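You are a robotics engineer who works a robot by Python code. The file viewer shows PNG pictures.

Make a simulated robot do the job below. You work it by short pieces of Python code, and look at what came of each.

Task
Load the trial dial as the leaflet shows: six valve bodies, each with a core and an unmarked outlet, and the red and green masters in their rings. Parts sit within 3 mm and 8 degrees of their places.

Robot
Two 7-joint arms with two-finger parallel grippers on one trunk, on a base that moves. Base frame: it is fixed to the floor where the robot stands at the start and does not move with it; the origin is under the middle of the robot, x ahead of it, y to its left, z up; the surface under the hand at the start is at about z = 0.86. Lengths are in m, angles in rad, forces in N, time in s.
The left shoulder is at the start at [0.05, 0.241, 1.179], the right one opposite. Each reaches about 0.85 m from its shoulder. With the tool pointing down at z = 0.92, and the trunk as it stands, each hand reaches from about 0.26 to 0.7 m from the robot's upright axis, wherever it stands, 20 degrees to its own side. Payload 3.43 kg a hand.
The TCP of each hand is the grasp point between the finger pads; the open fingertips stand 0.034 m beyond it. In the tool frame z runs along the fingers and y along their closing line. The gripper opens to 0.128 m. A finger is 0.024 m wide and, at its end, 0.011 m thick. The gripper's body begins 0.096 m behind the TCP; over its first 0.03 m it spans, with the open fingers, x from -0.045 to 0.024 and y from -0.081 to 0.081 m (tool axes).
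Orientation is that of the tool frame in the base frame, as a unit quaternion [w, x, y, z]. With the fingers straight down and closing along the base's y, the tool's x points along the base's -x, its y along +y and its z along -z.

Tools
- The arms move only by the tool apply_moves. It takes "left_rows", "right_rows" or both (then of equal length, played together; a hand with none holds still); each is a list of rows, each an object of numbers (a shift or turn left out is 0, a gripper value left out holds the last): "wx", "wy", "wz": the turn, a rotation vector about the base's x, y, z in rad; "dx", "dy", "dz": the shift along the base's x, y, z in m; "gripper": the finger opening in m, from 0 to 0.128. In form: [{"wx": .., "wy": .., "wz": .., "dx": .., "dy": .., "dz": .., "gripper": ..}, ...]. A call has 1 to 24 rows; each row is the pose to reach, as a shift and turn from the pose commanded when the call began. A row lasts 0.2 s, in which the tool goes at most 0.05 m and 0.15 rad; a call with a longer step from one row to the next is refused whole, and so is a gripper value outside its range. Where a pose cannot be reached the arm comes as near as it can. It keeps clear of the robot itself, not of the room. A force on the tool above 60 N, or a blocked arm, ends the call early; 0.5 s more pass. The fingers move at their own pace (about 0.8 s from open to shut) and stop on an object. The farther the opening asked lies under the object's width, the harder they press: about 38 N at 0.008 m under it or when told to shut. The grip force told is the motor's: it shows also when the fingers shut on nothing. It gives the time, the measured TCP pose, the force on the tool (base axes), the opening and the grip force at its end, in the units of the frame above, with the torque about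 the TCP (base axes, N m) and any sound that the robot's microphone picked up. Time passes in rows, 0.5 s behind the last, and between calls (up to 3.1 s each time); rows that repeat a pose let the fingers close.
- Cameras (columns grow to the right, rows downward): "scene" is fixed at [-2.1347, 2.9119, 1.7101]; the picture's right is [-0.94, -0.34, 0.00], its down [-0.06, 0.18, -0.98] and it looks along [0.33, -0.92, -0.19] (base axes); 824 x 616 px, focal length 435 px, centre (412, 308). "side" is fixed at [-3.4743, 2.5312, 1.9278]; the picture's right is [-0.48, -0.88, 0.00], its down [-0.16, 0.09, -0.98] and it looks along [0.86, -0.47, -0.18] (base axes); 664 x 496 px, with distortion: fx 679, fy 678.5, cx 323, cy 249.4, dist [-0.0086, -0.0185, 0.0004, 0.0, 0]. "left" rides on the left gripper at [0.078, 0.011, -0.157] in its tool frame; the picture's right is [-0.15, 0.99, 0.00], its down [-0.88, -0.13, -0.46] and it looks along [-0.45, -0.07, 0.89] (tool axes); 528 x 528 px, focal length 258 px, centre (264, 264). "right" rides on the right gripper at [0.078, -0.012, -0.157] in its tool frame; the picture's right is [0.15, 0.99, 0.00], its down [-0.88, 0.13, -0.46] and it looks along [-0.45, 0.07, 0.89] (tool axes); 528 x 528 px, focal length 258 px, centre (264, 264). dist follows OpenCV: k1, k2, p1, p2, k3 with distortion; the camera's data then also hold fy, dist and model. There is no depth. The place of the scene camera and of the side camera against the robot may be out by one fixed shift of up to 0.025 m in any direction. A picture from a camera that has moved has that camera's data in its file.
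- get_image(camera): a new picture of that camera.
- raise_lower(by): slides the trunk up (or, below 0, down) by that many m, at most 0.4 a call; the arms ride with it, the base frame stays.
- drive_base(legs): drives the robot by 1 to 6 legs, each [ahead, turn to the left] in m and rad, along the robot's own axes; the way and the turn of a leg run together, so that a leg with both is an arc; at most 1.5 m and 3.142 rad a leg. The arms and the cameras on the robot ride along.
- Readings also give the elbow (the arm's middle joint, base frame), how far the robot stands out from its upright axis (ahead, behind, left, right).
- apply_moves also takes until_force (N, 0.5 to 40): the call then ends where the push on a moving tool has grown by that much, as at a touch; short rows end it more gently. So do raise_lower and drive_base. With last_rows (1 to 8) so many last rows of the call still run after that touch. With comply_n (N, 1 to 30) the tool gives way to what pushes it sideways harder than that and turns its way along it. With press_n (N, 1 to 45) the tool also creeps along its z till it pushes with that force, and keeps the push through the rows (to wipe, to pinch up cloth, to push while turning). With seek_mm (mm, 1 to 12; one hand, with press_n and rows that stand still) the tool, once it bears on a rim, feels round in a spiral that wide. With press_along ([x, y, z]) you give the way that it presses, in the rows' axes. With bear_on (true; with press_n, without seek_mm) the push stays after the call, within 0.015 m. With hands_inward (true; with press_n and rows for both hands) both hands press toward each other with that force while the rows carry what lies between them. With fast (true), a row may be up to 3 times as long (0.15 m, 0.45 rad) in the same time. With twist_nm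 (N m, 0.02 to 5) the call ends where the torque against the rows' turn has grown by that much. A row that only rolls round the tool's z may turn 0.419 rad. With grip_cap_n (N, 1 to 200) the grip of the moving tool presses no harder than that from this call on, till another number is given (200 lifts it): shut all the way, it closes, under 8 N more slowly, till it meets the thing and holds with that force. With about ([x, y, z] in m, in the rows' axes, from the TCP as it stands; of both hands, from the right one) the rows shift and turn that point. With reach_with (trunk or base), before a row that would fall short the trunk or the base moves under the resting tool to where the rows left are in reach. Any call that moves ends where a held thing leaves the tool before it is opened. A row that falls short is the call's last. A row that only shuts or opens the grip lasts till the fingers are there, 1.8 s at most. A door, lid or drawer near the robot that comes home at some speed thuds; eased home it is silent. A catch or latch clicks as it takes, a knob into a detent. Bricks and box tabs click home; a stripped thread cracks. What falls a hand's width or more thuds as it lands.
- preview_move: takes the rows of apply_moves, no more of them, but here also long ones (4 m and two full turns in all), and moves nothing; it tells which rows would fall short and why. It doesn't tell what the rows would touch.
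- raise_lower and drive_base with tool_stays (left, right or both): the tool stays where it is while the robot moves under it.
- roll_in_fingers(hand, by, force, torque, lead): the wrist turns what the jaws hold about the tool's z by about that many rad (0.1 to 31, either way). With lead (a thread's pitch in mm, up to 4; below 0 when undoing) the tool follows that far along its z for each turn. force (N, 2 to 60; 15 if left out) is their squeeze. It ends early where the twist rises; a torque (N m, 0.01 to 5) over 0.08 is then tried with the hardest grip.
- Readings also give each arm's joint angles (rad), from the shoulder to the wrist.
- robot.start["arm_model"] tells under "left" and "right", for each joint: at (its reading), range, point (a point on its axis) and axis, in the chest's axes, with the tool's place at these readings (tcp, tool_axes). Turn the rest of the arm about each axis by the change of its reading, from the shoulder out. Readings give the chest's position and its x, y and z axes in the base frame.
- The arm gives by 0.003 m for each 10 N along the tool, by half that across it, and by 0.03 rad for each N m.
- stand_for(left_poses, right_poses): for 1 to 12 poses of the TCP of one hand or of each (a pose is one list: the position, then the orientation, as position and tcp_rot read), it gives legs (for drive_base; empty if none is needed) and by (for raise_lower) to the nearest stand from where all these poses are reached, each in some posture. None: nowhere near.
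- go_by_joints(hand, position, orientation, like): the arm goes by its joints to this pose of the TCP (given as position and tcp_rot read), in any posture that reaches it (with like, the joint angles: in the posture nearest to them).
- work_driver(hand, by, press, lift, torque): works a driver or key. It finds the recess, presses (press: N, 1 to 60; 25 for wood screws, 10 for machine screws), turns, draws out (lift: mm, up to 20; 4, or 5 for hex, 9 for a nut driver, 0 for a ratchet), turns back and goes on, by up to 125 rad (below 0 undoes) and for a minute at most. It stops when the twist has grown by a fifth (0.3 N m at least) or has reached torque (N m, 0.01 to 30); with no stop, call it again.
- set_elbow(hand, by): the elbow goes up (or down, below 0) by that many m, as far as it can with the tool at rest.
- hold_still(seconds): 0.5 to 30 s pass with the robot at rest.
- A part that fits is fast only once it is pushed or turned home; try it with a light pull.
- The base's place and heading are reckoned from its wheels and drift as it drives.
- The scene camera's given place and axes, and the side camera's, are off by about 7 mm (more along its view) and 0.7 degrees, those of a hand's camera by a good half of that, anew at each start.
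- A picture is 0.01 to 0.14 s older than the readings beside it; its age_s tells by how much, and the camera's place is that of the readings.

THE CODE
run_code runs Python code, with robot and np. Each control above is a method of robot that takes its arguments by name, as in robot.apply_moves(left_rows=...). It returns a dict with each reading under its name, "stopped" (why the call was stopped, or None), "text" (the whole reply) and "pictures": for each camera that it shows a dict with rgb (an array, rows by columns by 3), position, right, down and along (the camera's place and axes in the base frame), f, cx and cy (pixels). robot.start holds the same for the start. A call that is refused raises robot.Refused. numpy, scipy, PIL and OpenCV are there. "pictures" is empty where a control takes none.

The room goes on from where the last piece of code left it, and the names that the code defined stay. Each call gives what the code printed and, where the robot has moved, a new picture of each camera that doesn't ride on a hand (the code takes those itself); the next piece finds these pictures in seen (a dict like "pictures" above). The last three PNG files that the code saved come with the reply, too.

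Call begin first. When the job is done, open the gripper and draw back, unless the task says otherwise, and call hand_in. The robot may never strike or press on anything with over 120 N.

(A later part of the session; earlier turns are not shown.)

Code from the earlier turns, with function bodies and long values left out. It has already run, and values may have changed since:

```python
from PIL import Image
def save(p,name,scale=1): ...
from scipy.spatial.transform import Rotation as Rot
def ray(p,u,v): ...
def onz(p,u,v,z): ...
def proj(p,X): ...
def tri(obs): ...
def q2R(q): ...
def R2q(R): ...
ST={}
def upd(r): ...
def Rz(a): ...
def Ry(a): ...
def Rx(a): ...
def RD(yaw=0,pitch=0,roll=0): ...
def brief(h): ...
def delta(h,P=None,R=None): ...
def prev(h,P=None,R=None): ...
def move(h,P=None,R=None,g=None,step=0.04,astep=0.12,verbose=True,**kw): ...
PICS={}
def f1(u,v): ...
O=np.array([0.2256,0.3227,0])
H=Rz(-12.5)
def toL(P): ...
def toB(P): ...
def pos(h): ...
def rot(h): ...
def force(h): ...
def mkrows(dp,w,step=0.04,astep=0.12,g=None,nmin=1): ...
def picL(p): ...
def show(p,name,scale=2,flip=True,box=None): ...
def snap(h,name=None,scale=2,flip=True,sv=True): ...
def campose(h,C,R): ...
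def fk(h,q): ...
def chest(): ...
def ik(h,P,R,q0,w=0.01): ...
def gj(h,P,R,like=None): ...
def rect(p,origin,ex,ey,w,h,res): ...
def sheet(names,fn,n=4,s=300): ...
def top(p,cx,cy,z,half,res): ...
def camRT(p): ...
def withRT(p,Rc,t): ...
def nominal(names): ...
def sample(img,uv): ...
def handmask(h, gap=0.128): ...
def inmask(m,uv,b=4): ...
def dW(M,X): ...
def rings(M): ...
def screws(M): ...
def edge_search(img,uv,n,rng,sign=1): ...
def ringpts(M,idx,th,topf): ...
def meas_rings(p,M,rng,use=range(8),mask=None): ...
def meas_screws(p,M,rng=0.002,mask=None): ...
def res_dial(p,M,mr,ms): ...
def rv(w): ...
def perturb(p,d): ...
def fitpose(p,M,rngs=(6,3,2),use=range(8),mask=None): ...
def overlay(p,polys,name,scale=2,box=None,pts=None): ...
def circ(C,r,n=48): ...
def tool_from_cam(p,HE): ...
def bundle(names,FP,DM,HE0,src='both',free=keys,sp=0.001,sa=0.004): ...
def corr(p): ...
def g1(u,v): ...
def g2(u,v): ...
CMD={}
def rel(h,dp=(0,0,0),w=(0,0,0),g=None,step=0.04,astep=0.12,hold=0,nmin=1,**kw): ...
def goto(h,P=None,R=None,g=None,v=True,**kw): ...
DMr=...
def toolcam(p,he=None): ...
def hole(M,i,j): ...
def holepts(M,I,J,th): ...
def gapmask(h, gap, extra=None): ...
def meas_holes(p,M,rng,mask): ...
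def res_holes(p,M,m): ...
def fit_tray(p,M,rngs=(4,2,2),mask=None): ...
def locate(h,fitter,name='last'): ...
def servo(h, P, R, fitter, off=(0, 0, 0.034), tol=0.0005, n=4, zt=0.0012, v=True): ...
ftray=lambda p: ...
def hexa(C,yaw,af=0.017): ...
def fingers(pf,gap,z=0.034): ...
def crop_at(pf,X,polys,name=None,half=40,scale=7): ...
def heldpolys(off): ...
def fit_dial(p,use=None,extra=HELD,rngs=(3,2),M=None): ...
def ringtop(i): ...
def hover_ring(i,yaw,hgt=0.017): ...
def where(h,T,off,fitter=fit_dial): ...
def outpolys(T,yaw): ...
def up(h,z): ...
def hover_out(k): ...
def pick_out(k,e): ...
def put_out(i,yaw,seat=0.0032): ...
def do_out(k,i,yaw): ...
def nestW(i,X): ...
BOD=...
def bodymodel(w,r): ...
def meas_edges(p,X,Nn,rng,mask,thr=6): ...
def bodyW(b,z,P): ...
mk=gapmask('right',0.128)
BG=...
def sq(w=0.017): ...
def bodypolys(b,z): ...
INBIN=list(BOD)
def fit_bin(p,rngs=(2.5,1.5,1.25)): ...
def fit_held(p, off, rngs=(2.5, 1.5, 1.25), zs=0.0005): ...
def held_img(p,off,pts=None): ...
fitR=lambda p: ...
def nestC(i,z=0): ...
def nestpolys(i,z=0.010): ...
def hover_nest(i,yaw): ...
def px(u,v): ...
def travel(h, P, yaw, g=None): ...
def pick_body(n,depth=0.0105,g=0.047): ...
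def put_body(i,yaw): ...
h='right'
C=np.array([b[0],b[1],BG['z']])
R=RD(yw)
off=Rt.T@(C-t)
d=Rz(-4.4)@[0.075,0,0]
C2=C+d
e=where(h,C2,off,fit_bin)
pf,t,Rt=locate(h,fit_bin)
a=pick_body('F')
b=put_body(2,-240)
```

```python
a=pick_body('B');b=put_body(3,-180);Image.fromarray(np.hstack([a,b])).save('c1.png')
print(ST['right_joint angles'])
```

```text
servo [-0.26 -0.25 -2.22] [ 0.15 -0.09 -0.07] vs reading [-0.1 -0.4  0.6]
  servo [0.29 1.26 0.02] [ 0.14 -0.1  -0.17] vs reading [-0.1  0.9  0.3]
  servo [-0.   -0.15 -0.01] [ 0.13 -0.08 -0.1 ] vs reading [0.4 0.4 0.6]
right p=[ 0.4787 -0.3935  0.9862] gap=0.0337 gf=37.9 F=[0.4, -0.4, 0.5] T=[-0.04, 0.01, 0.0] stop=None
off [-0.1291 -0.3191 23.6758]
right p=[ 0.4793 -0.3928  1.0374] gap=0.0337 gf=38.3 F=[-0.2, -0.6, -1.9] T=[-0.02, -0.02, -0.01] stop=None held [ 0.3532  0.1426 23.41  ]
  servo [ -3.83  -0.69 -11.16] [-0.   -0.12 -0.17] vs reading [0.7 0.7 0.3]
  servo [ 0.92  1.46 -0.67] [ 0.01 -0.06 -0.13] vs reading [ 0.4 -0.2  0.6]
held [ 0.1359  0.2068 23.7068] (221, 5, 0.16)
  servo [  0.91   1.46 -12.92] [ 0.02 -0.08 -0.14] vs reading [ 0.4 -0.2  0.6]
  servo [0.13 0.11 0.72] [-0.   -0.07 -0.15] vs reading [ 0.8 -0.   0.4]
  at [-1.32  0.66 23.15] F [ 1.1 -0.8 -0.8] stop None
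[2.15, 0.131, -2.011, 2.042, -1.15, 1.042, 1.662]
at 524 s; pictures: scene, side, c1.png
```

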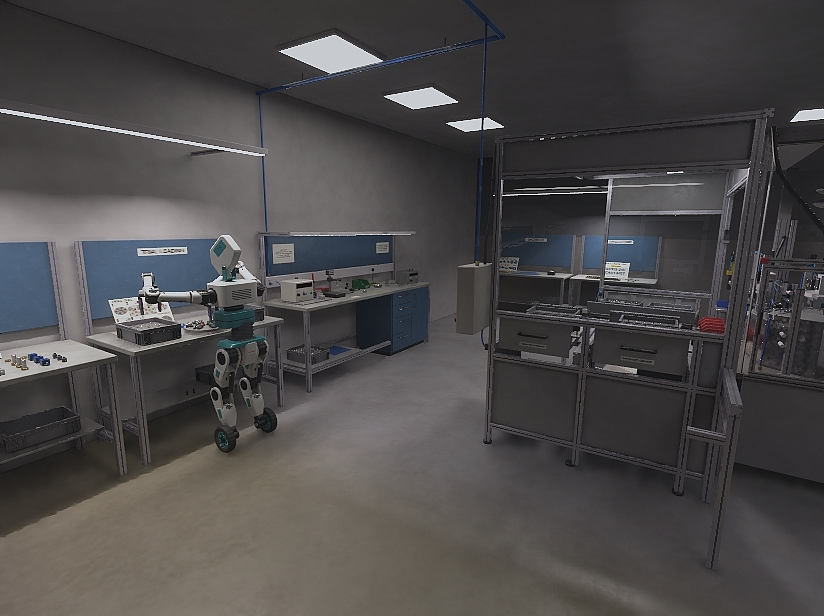

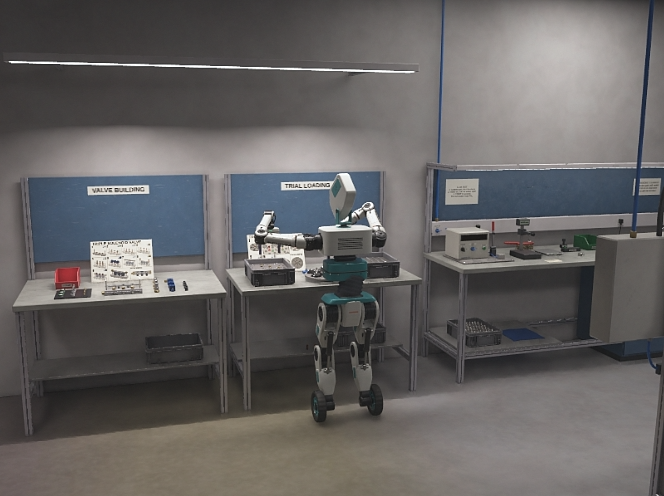

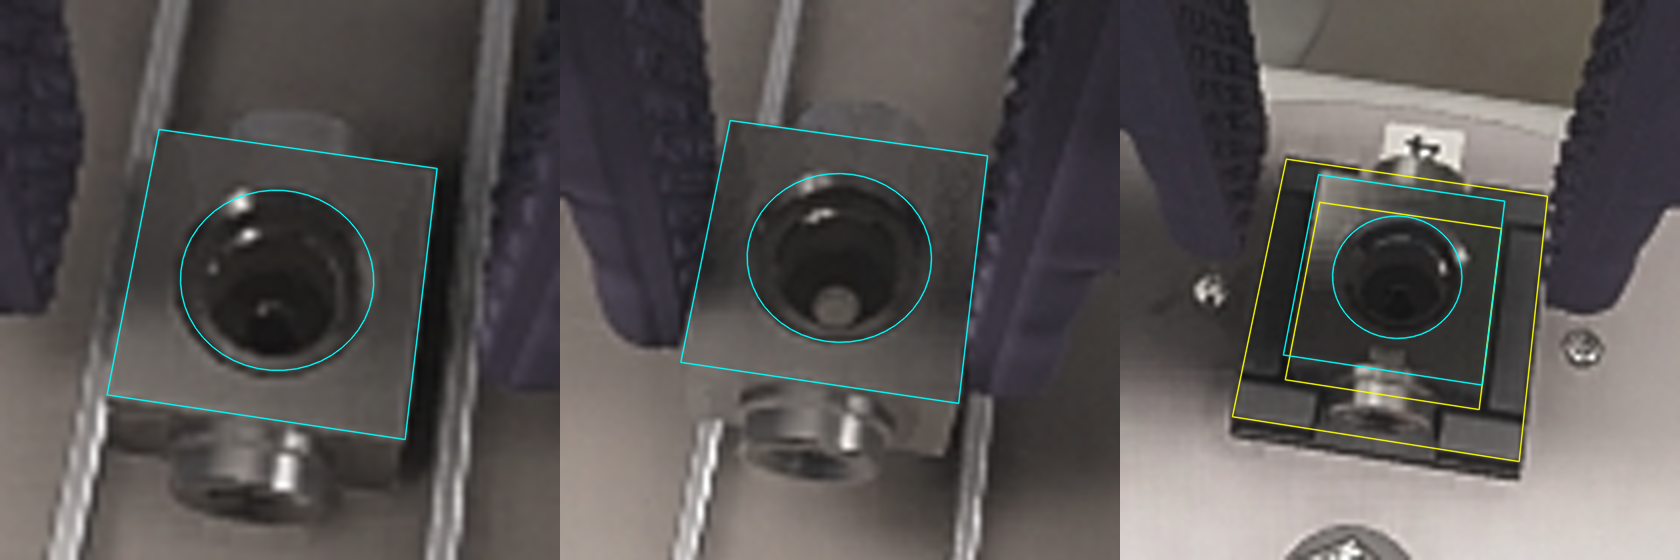

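```python
a=pick_body('C');b=put_body(4,-120);Image.fromarray(np.hstack([a,b])).save('c1.png')
up('right',1.02);travel('right',[0.44,0,1.02],0,g=0.128);snap('right','E1')
goto('right',[0.58,0,1.0]);snap('right','K1',sv=False)
goto('right',[0.635,-0.03,0.985]);snap('right','K2',sv=False)
goto('right',[0.68,0.0,0.99],RD(0,35));snap('right','K3')
```

```text
servo [ 2.41 -0.56 -0.62] [-0.09 -0.02  0.29] vs reading [-0.5 -0.4 -0.2]
  servo [ 0.97  0.64 -1.12] [-0.12 -0.09  0.31] vs reading [ 0.1 -0.7  0. ]
  servo [-0.13 -0.08  0.53] [-0.11 -0.06  0.31] vs reading [ 1.  -0.6  0.1]
right p=[ 0.4134 -0.4349  0.9853] gap=0.0339 gf=37.6 F=[-0.6, -0.4, 0.5] T=[-0.04, -0.01, 0.01] stop=None
off [ 0.0324  0.1239 22.9396]
right p=[ 0.4137 -0.4361  1.0383] gap=0.0339 gf=38.0 F=[0.7, 0.4, -1.7] T=[0.0, -0.04, 0.03] stop=None held [ 0.1968  0.2117 22.8205]
  servo [  0.74  -0.74 -12.8 ] [ 0.02 -0.17 -0.37] vs reading [0.1 0.7 0.1]
  servo [-0.93  0.18 -0.98] [-0.07 -0.17  0.17] vs reading [ 0.1 -0.5  0.2]
held [-0.3409  0.1273 23.191 ] (225, 5, 0.17)
  servo [ -0.92   0.18 -13.19] [-0.06 -0.16  0.17] vs reading [ 0.1 -0.5  0.2]
  servo [ 0.25 -0.46 -0.56] [-0.09 -0.11  0.13] vs reading [0.4 0.3 1. ]
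  servo [-0.21  0.23  0.27] [-0.1  -0.09  0.14] vs reading [-0.   0.4  1. ]
  at [-0.48  0.11 24.11] F [ 1.1  0.5 -1.3] stop stopped in row 17 (right hand): the forc
right p=[ 0.5814 -0.001   0.9995] gap=0.1277 gf=0.1 F=[-0.2, -0.3, -0.4] T=[-0.02, -0.03, 0.01] stop=None err [-1.4  1.   0.5] [-0.1  -0.13  0.02]
right p=[ 0.6199 -0.0218  0.9905] gap=0.1277 gf=0.1 F=[-0.8, 0.9, -0.1] T=[-0.04, -0.03, -0.01] stop=None err [15.1 -8.2 -5.5] [-0.11 -0.01 -0.1 ]
right p=[0.6648 0.0087 0.9945] gap=0.1277 gf=0.0 F=[0.7, 0.4, -0.5] T=[0.02, 0.0, 0.01] stop=None err [15.2 -8.7 -4.5] [-0.01  0.23 -0.34]
at 561 s; pictures: scene, side, c1.png, E1.png, K3.png
```

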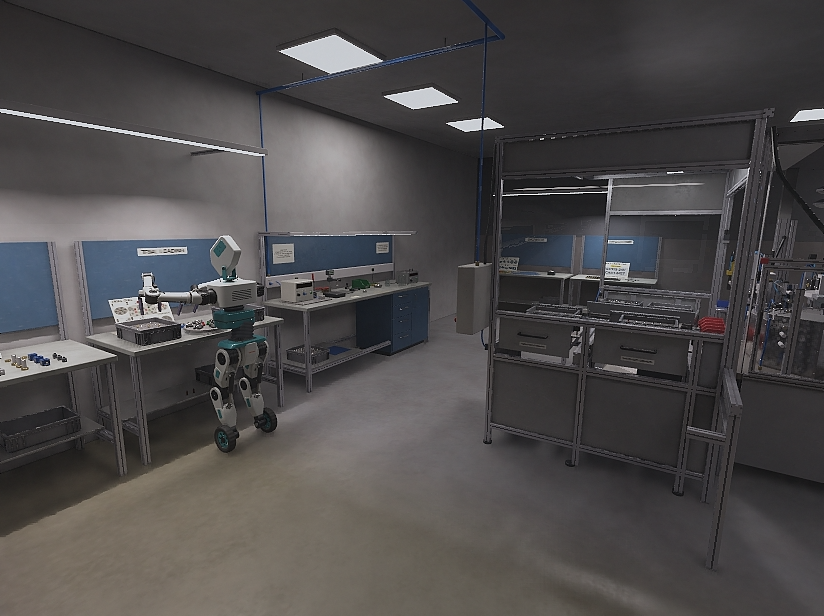

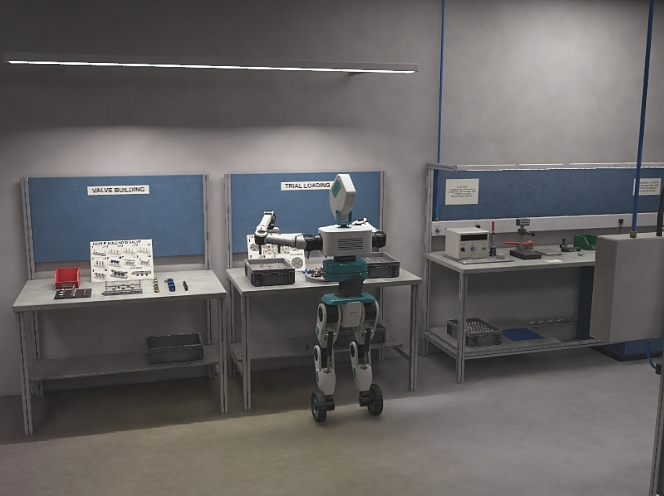

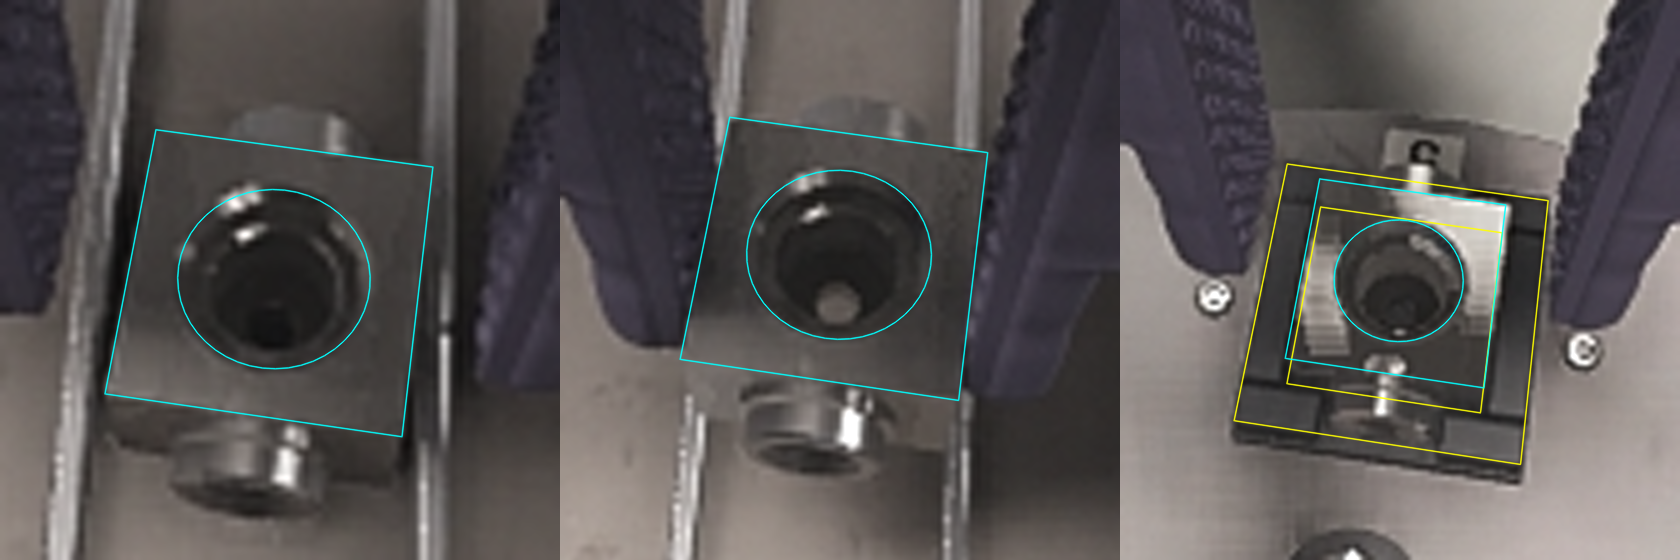

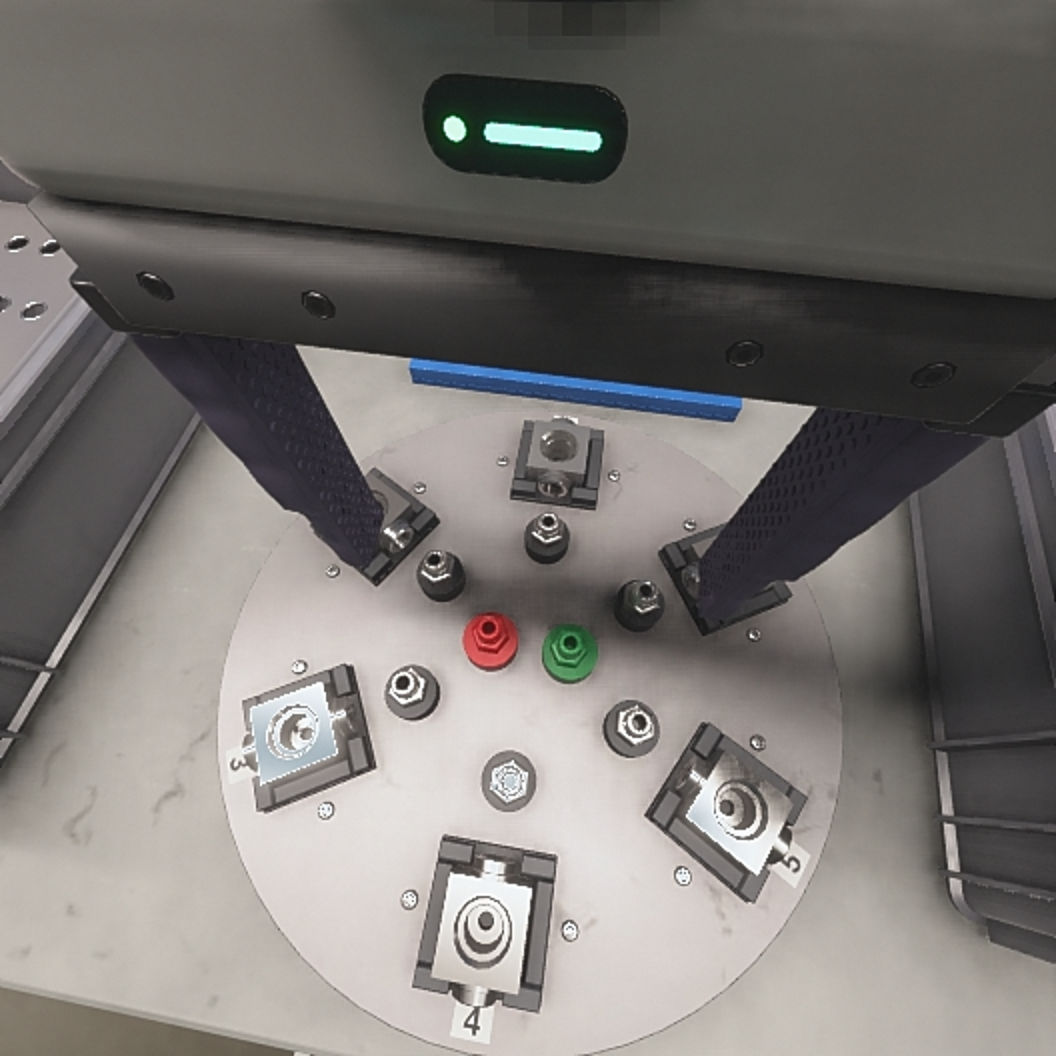

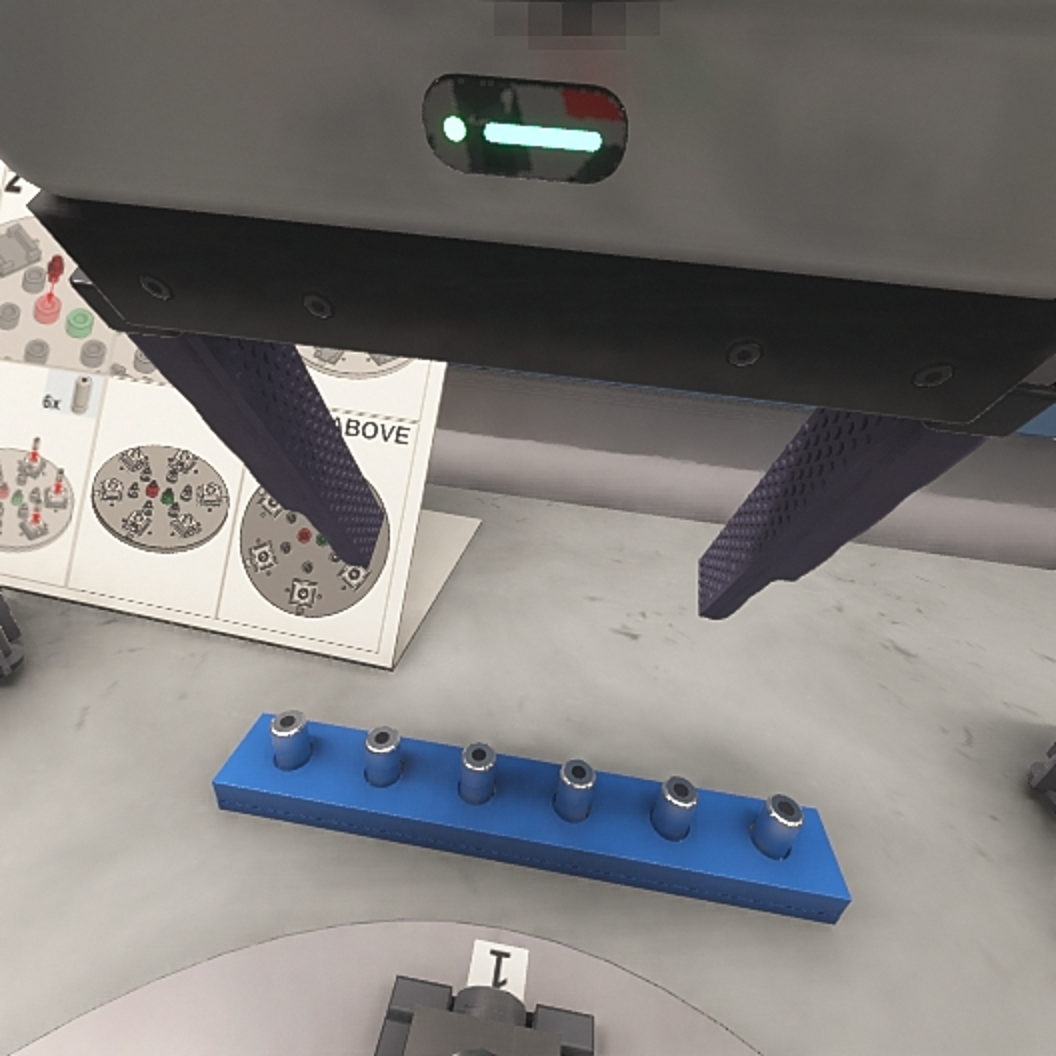

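```python
CMD['right']=(pos('right'),rot('right'))
goto('right',[0.5,-0.05,1.06],RD(0,0))
travel('right',[0.30,-0.30,1.12],0)
travel('right',[0.25,-0.30,1.12],60) if False else None
goto('right',[0.27,-0.27,1.12],RD(0,-10));p1=corr(snap('right','G1'))
goto('right',[0.30,-0.08,1.12],RD(0,-10));p2=corr(snap('right','G2'))
goto('right',[0.42,-0.1,1.12],RD(0,0))
print(robot.stand_for(right_poses=[list(toB([0.65,y,0.92]))+R2q(H@RD(0)) for y in(-0.09,0,0.09)])['text'])
```

```text
right p=[ 0.5024 -0.0504  1.0622] gap=0.1277 gf=0.1 F=[-0.6, -0.3, -0.5] T=[0.03, 0.01, 0.0] stop=None err [-2.4  0.4 -2.2] [-0.34 -0.04  0.13]
right p=[ 0.2707 -0.2733  1.1196] gap=0.1277 gf=0.0 F=[1.0, -0.4, 0.2] T=[0.04, -0.03, 0.04] stop=None err [-0.7  3.3  0.4] [-0.23 -0.07  0.54]
right p=[ 0.2982 -0.0823  1.1199] gap=0.1277 gf=0.0 F=[0.2, -0.1, 0.0] T=[0.01, -0.01, 0.02] stop=None err [1.8 2.3 0.1] [-0.22 -0.18  0.54]
right p=[ 0.4187 -0.1011  1.1216] gap=0.1277 gf=0.1 F=[-1.1, -0.1, 0.0] T=[0.02, 0.02, 0.01] stop=None err [ 1.3  1.1 -1.6] [ 0.01 -0.11  0.24]
legs: [[0.0, 1.047]]
by: 0.0
at 569 s; pictures: scene, side, G1.png, G2.png
```

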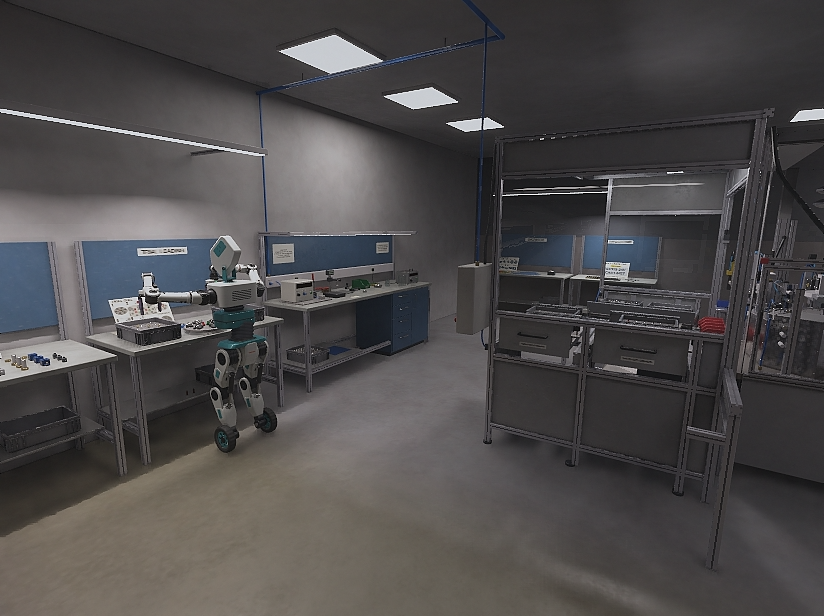

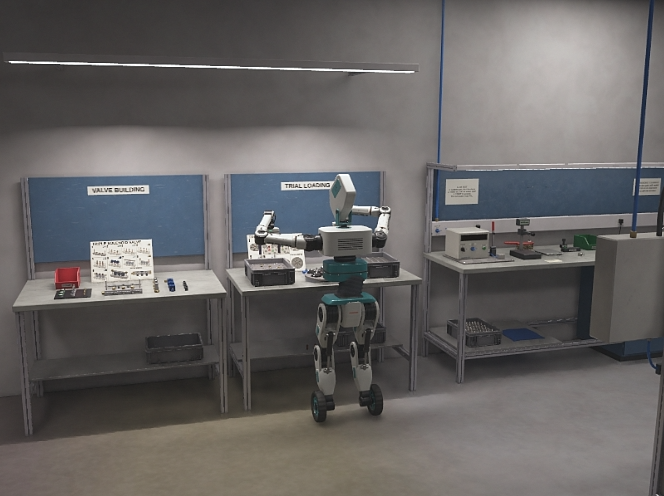

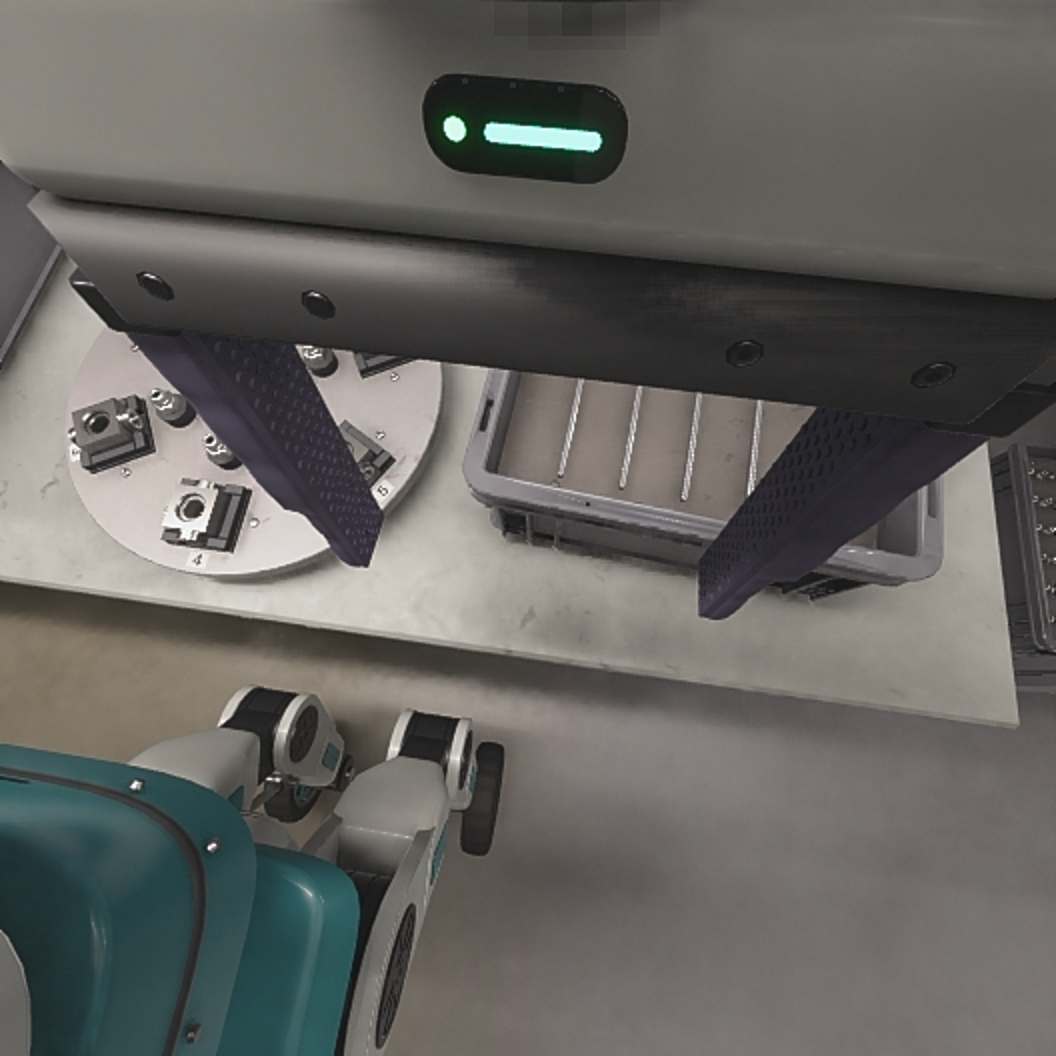

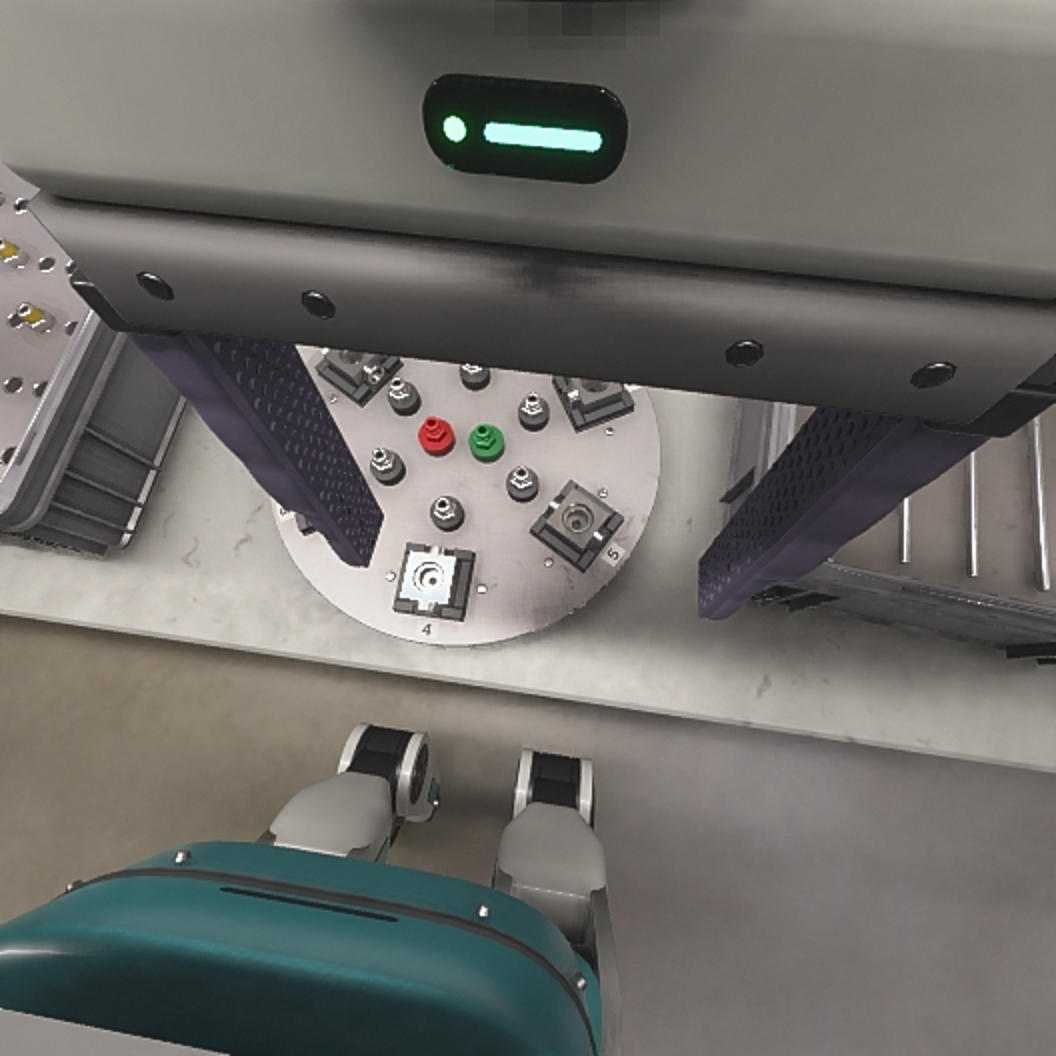

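```python
print('edge',onz(p2,*f1(530,692),0.86),onz(p1,*f1(600,662),0.86))
print('waist screw',tri([(p1,*f1(137,785)),(p2,*f1(484,911))]))
print('R knee',tri([(p1,*f1(438,712)),(p2,*f1(557,750))]))
print('waist front',onz(p2,*f1(350,855),1.02))
print('thigh',tri([(p1,*f1(385,828)),(p2,*f1(552,890))]))
k1,k2,k3=[corr(PICS[k]) for k in('K1','K2','K3')]
show(PICS['K1'],'c1',4,True,(110,150,410,300));show(PICS['K2'],'c2',4,True,(110,110,410,260));show(PICS['K3'],'c3',3.5,True,(90,50,440,200))
```

```text
edge [ 0.2388 -0.0829  0.86  ] [ 0.2421 -0.3259  0.86  ]
waist screw (array([ 0.1376, -0.0773,  0.9916]), [array([ 0.491 , -0.7109]), array([-0.2385,  0.868 ])])
R knee (array([ 0.1537, -0.128 ,  0.4382]), [array([ 0.09  , -0.2564]), array([-0.0701,  0.2694])])
waist front [ 0.1599 -0.014   1.02  ]
thigh (array([ 0.0411, -0.1308,  0.6497]), [array([ 0.4825, -1.1811]), array([-0.3037,  1.2922])])
at 569 s; pictures: c1.png, c2.png, c3.png
```

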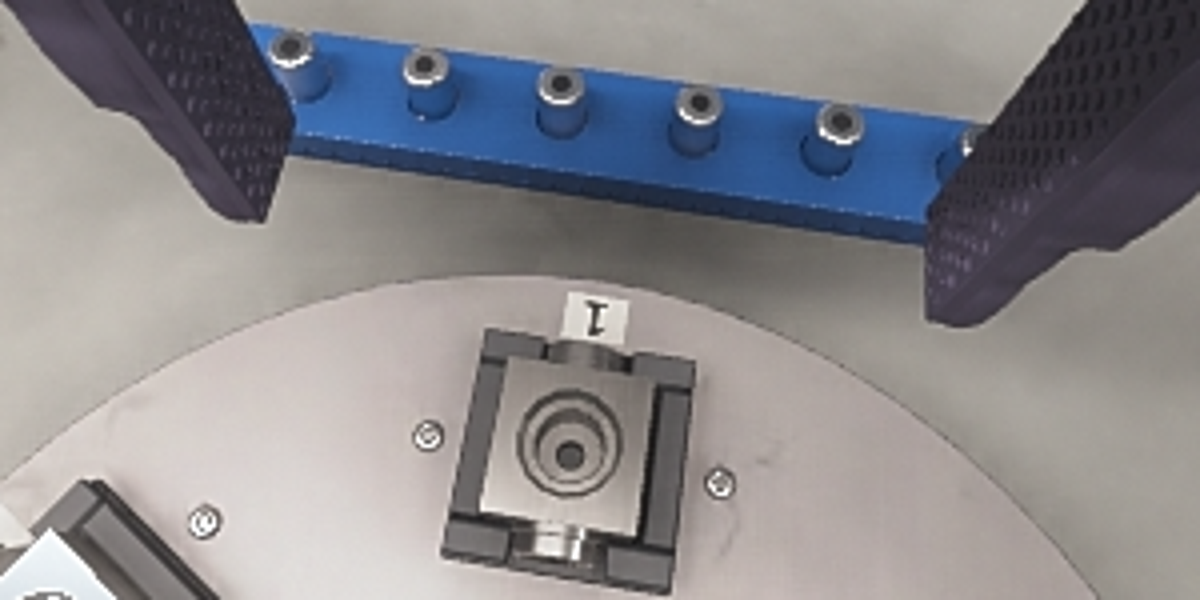

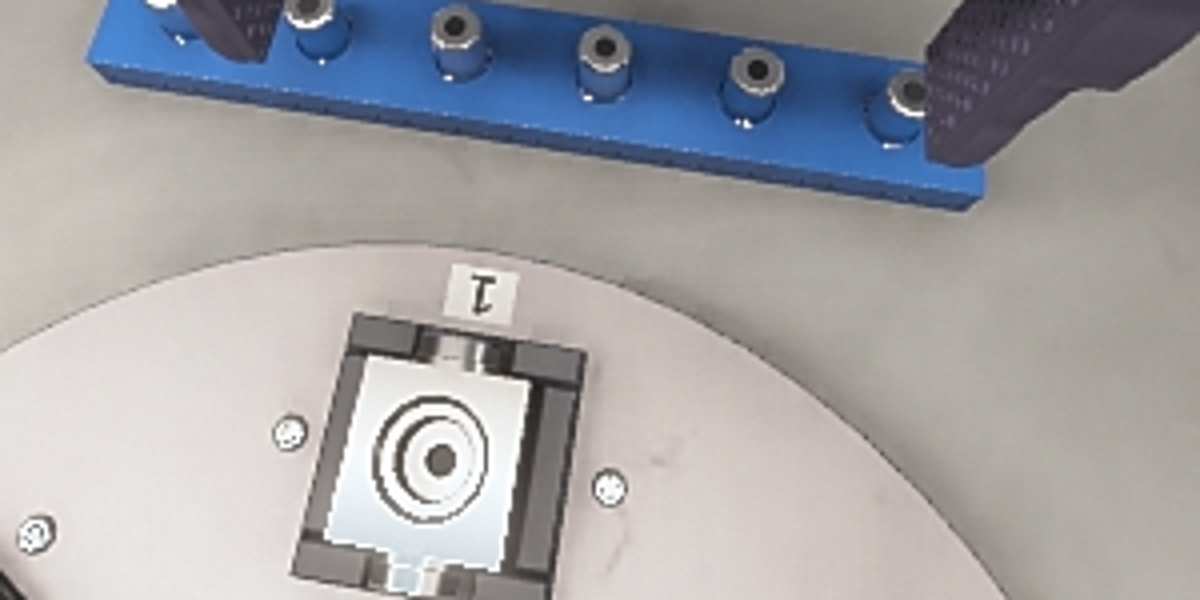

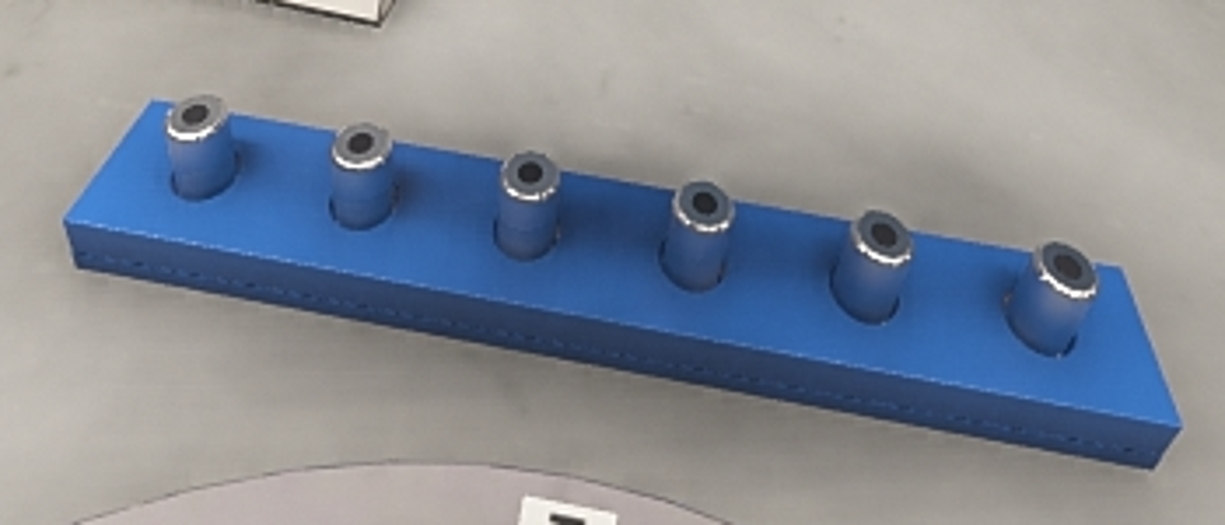

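```python
def h1(u,v): return 410-u/4,300-v/4
def h2(u,v): return 410-u/4,260-v/4
def h3(u,v): return 440-u/3.5,200-v/3.5
k1f=fit_dial(k1,extra=None,M=DMr);k2f=fit_dial(k2,extra=None,M=DMr)
print((k1f['position']-k1['position'])*1000,(k2f['position']-k2['position'])*1000)
U1=[(291,48),(425,66),(561,84),(700,103),(842,122),None];U2=[None,(308,6),(456,26),(605,47),(758,70),(912,92)];U3=[(195,114),(360,143),(530,173),(703,204),(882,235),(1066,267)]
CORE=[]
for a,b,c in zip(U1,U2,U3):
    obs=[(k3,*h3(*c))]+([(k1f,*h1(*a))] if a else [])+([(k2f,*h2(*b))] if b else [])
    X,e=tri(obs);CORE.append(X);print(X,np.abs(e).max())
print('strip NR top',tri([(k2f,*h2(984,195)),(k3,*h3(1181,427))]))
print('strip NR bot',tri([(k2f,*h2(968,211)),(k3,*h3(1154,469))]))
print('strip NL top',tri([(k2f,*h2(87,60)),(k3,*h3(64,221))]))
print('strip FR',onz(k3,*h3(1121,266),0.876),'FL',onz(k3,*h3(154,100),0.876))
print('bore small hole',tri([(k1f,*h1(569,455)),(k2f,*h2(440,459))]),nestC(0,0.024))
c=nestC(0,0.024)
a=top(k2f,c[0],c[1],c[2],0.02,0.00008);b=top(k1f,c[0],c[1],c[2],0.02,0.00008);d=top(k2f,CORE[3][0],CORE[3][1],CORE[3][2],0.02,0.00008)
Image.fromarray(np.hstack([a,b,d])).save('c1.png');print(k2f['position']-c,k1f['position']-c)
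```

```text
[-1.5826  0.0262  0.314 ] [-1.3045  0.4361  0.631 ]
[0.6431 0.0976 0.9023] 0.25656490937046783
[0.6447 0.0592 0.8999] 0.6535521166267699
[0.6462 0.0199 0.8976] 0.6892110194110046
[ 0.6471 -0.0199  0.8961] 0.8646914843944273
[ 0.6472 -0.0603  0.8959] 1.114858346716403
[ 0.647  -0.0999  0.8961] 0.6386364989839421
strip NR top (array([ 0.6294, -0.1252,  0.8751]), [array([0.3989, 0.4264]), array([-0.8094, -0.6998])])
strip NR bot (array([ 0.6306, -0.1272,  0.8557]), [array([0.5088, 0.547 ]), array([-1.0291, -0.9323])])
strip NL top (array([0.6284, 0.1239, 0.8776]), [array([0.2633, 0.029 ]), array([-0.3513, -0.0898])])
strip FR [ 0.6656 -0.1248  0.876 ] FL [0.6653 0.1252 0.876 ]
bore small hole (array([0.5436, 0.0007, 0.9034]), [array([0.0291, 0.0251]), array([-0.0313, -0.0289])]) [ 0.5439 -0.0003  0.9207]
[-0.0039 -0.0295  0.2253] [-0.0423 -0.0084  0.2336]
at 569 s; pictures: c1.png
```

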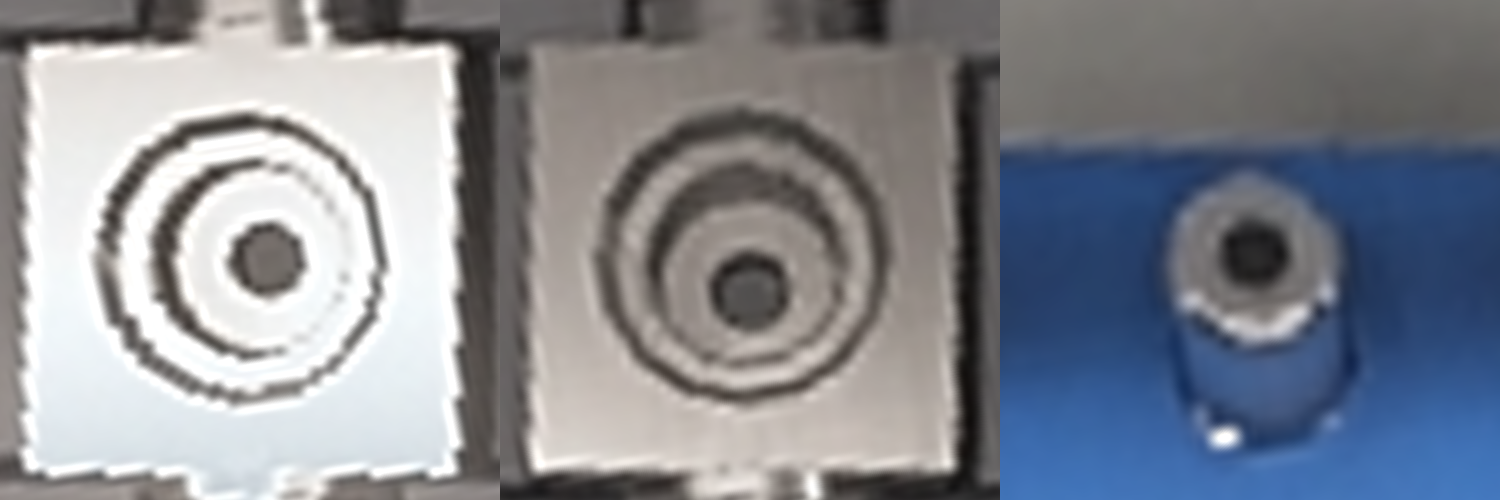

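```python
r=upd(robot.drive_base(legs=[[0.05,0]]));print(r['stopped'],r['robot x, y, heading'],toL(r['chest position']))
for h in('left','right'): CMD[h]=(pos(h),rot(h))
ds=[]
for P,y in(([0.45,0,1.02],0),([0.47,-0.02,1.0],-40),([0.44,0.0,1.0],-90),([0.5,0.0,1.0],0)):
    travel('right',P,y);p=corr(snap('right'));pf=fitpose(p,DMr,(6,3,2))[0]
    Rd=camRT(pf)[0]@camRT(p)[0].T;c=np.array([DMr['cx'],DMr['cy'],DMr['z']])
    cm=p['position']+Rd.T@(c-pf['position'])
    ds.append(np.r_[cm-c,-Rot.from_matrix(Rd).as_rotvec()[2]]);print(ds[-1]*1000)
print(np.mean(ds,0)*1000)
```

```text
None [0.276, 0.3107, -0.216] [0.0502 0.0001 1.1931]
[ 0.5629 -0.2733  0.4071 -0.0115]
[ 0.9518 -0.179  -0.5765  0.1787]
[ 0.564  -0.2298 -0.1368  0.1709]
[ 1.9523  0.144   0.2978 -0.0637]
[ 1.0078 -0.1345 -0.0021  0.0686]
at 579 s; pictures: scene, side
```

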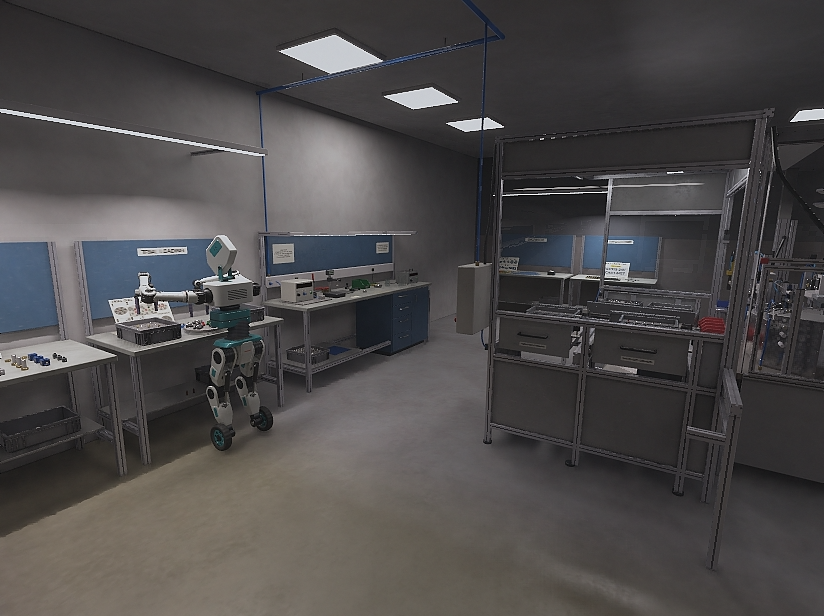

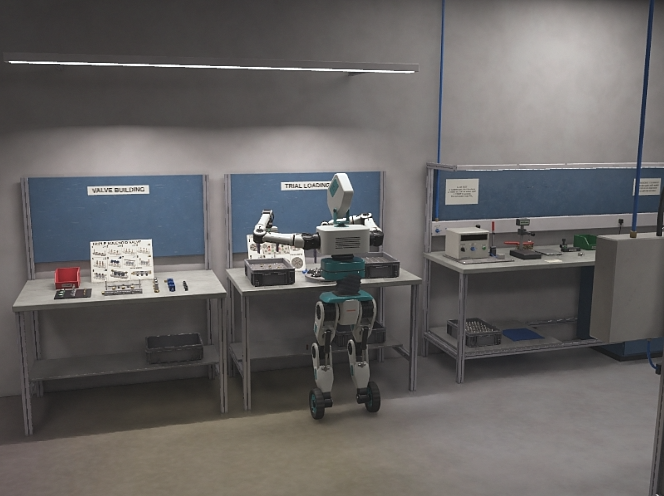

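```python
O=O+H@np.array([0.0008,0,0])
for h in('left','right'): CMD[h]=(CMD[h][0]-[0.0008,0,0],CMD[h][1])
KV=[]
for P,y,pt in(([0.66,-0.04,1.0],0,8),([0.64,-0.03,0.99],-90,0),([0.62,-0.04,1.0],45,0),([0.66,0.0,0.99],0,30)):
    travel('right',[P[0]-0.02,P[1],P[2]+0.01],y);goto('right',P,RD(y,pt));KV.append(corr(snap('right')))
    goto('right',[P[0]-0.03,P[1],P[2]+0.01],RD(y,0),v=False)
def darkhole(p,C,r=0.0025,rng=0.002):
    img=p['rgb'].astype(float).mean(2);th=np.arange(16)*np.pi/8;cs=np.stack([np.cos(th),np.sin(th),0*th],-1);c=np.array(C,float)
    for st,rg in((rng/6,rng),(rng/30,rng/5)):
        g=np.arange(-rg,rg+1e-9,st);D=np.stack(np.meshgrid(g,g,[0]),-1).reshape(-1,3)
        f=lambda r:sample(img,proj(p,(c+D[:,None,:]+cs[None]*r).reshape(-1,3))).reshape(len(D),-1)
        d=f(r+0.0008)-f(r-0.0008);sc=(np.sign(d)*np.sqrt(np.abs(d))).mean(1);c=c+D[np.argmax(sc)]
    return c,sc.max()
CORE=[np.array([0.6466,0.1-0.04*j,0.8975]) for j in range(6)]
mk=gapmask('right',0.128)
for it in range(2):
  for j in range(6):
    obs=[]
    for p in KV+[k1f,k2f,k3]:
        if inmask(mk,proj(p,circ(CORE[j],0.007))).all():
            c,s=darkhole(p,CORE[j],rng=0.003)
            if s>2.5: obs.append((p,*proj(p,c)))
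    X,e=tri(obs);CORE[j]=X
    if it: print(j,X,len(obs),np.round(np.abs(e).max(),2))
Image.fromarray(np.vstack([np.hstack([overlay(p,[(circ(c,0.007),(0,255,255)) for c in CORE],None,1.4,(0,0,528,340)) for p in KV[k:k+2]]) for k in(0,2)])).save('c1.png')
```

```text
right p=[ 0.6613 -0.0395  1.0016] gap=0.1277 gf=0.1 F=[-0.6, 0.1, -0.1] T=[0.0, -0.03, 0.0] stop=None err [-1.3 -0.5 -1.6] [0.04 0.08 0.04]
right p=[ 0.6396 -0.0299  0.9895] gap=0.1277 gf=0.1 F=[0.8, 0.4, -0.3] T=[0.02, 0.02, 0.0] stop=None err [ 0.4 -0.1  0.5] [ 0.2  -0.3  -0.32]
right p=[ 0.6051 -0.0408  1.0074] gap=0.1277 gf=0.1 F=[-0.3, -0.3, 0.3] T=[0.03, 0.03, -0.01] stop=None err [14.9  0.8 -7.4] [-0.16  0.05 -0.02]
right p=[ 0.5786 -0.04    1.0166] gap=0.1277 gf=0.1 F=[0.8, -0.1, 0.4] T=[-0.01, 0.0, 0.01] stop=None err [11.4  0.  -6.6] [-0.11  0.2   0.2 ]
right p=[0.6265 0.0007 1.0086] gap=0.1277 gf=0.1 F=[0.8, -0.1, 0.2] T=[0.03, 0.0, 0.0] stop=None err [13.5 -0.7 -8.6] [-0.13  0.1   0.13]
Traceback (most recent call last):
  File "code67", line 6, in <module>
    travel('right',[P[0]-0.02,P[1],P[2]+0.01],y);goto('right',P,RD(y,pt));KV.append(corr(snap('right')))
    ~~~~~~^^^^^^^^^^^^^^^^^^^^^^^^^^^^^^^^^^^^^^
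  File "code56", line 11, in travel
    if np.linalg.norm(pos(h)-P)>0.012: raise Exception('fell short '+ST['text'])
                                       ^^^^^^^^^^^^^^^^^^^^^^^^^^^^^^^^^^^^^^^^^
Exception: fell short time: 594.3
left_position: [0.7722, 0.6338, 1.0986]
left_tcp_rot: [-0.002, 0.02, 1.0, -0.003]
left_contact_force: [-0.3, 0.3, -0.3]
left_torque: [0.03, 0.0, 0.0]
left_finger_gap: 0.1279
left_gripper_force: 0.0
left_joint angles: [1.824, 1.258, -1.424, 1.696, -1.433, 1.939, -2.494]
left_elbow: [0.5438, 0.7995, 1.225]
right_position: [0.8382, 0.1876, 1.0086]
right_tcp_rot: [0.001, 0.11, 0.994, 0.001]
right_contact_force: [0.8, -0.1, 0.2]
right_torque: [0.03, 0.0, 0.0]
right_finger_gap: 0.1277
right_gripper_force: 0.1
right_joint angles: [1.67, -0.051, -1.578, 0.763, -1.492, 1.632, -2.323]
right_elbow: [0.5793, 0.0335, 1.2213]
right joints allow a turn about the tool's z of: [5.236, -0.524]
trunk travel left (down, up): [-0.365, 0.036]
robot x, y, heading: [0.2761, 0.3107, -0.216]
stands out: [0.625, 0.28, 0.591, 0.294]
chest position: [0.2758, 0.3128, 1.1916]
chest axes: [[0.9765, -0.2155, 0.0], [0.2155, 0.9765, 0.0], [0.0, 0.0, 1.0]]
at 594 s; pictures: scene, side
```

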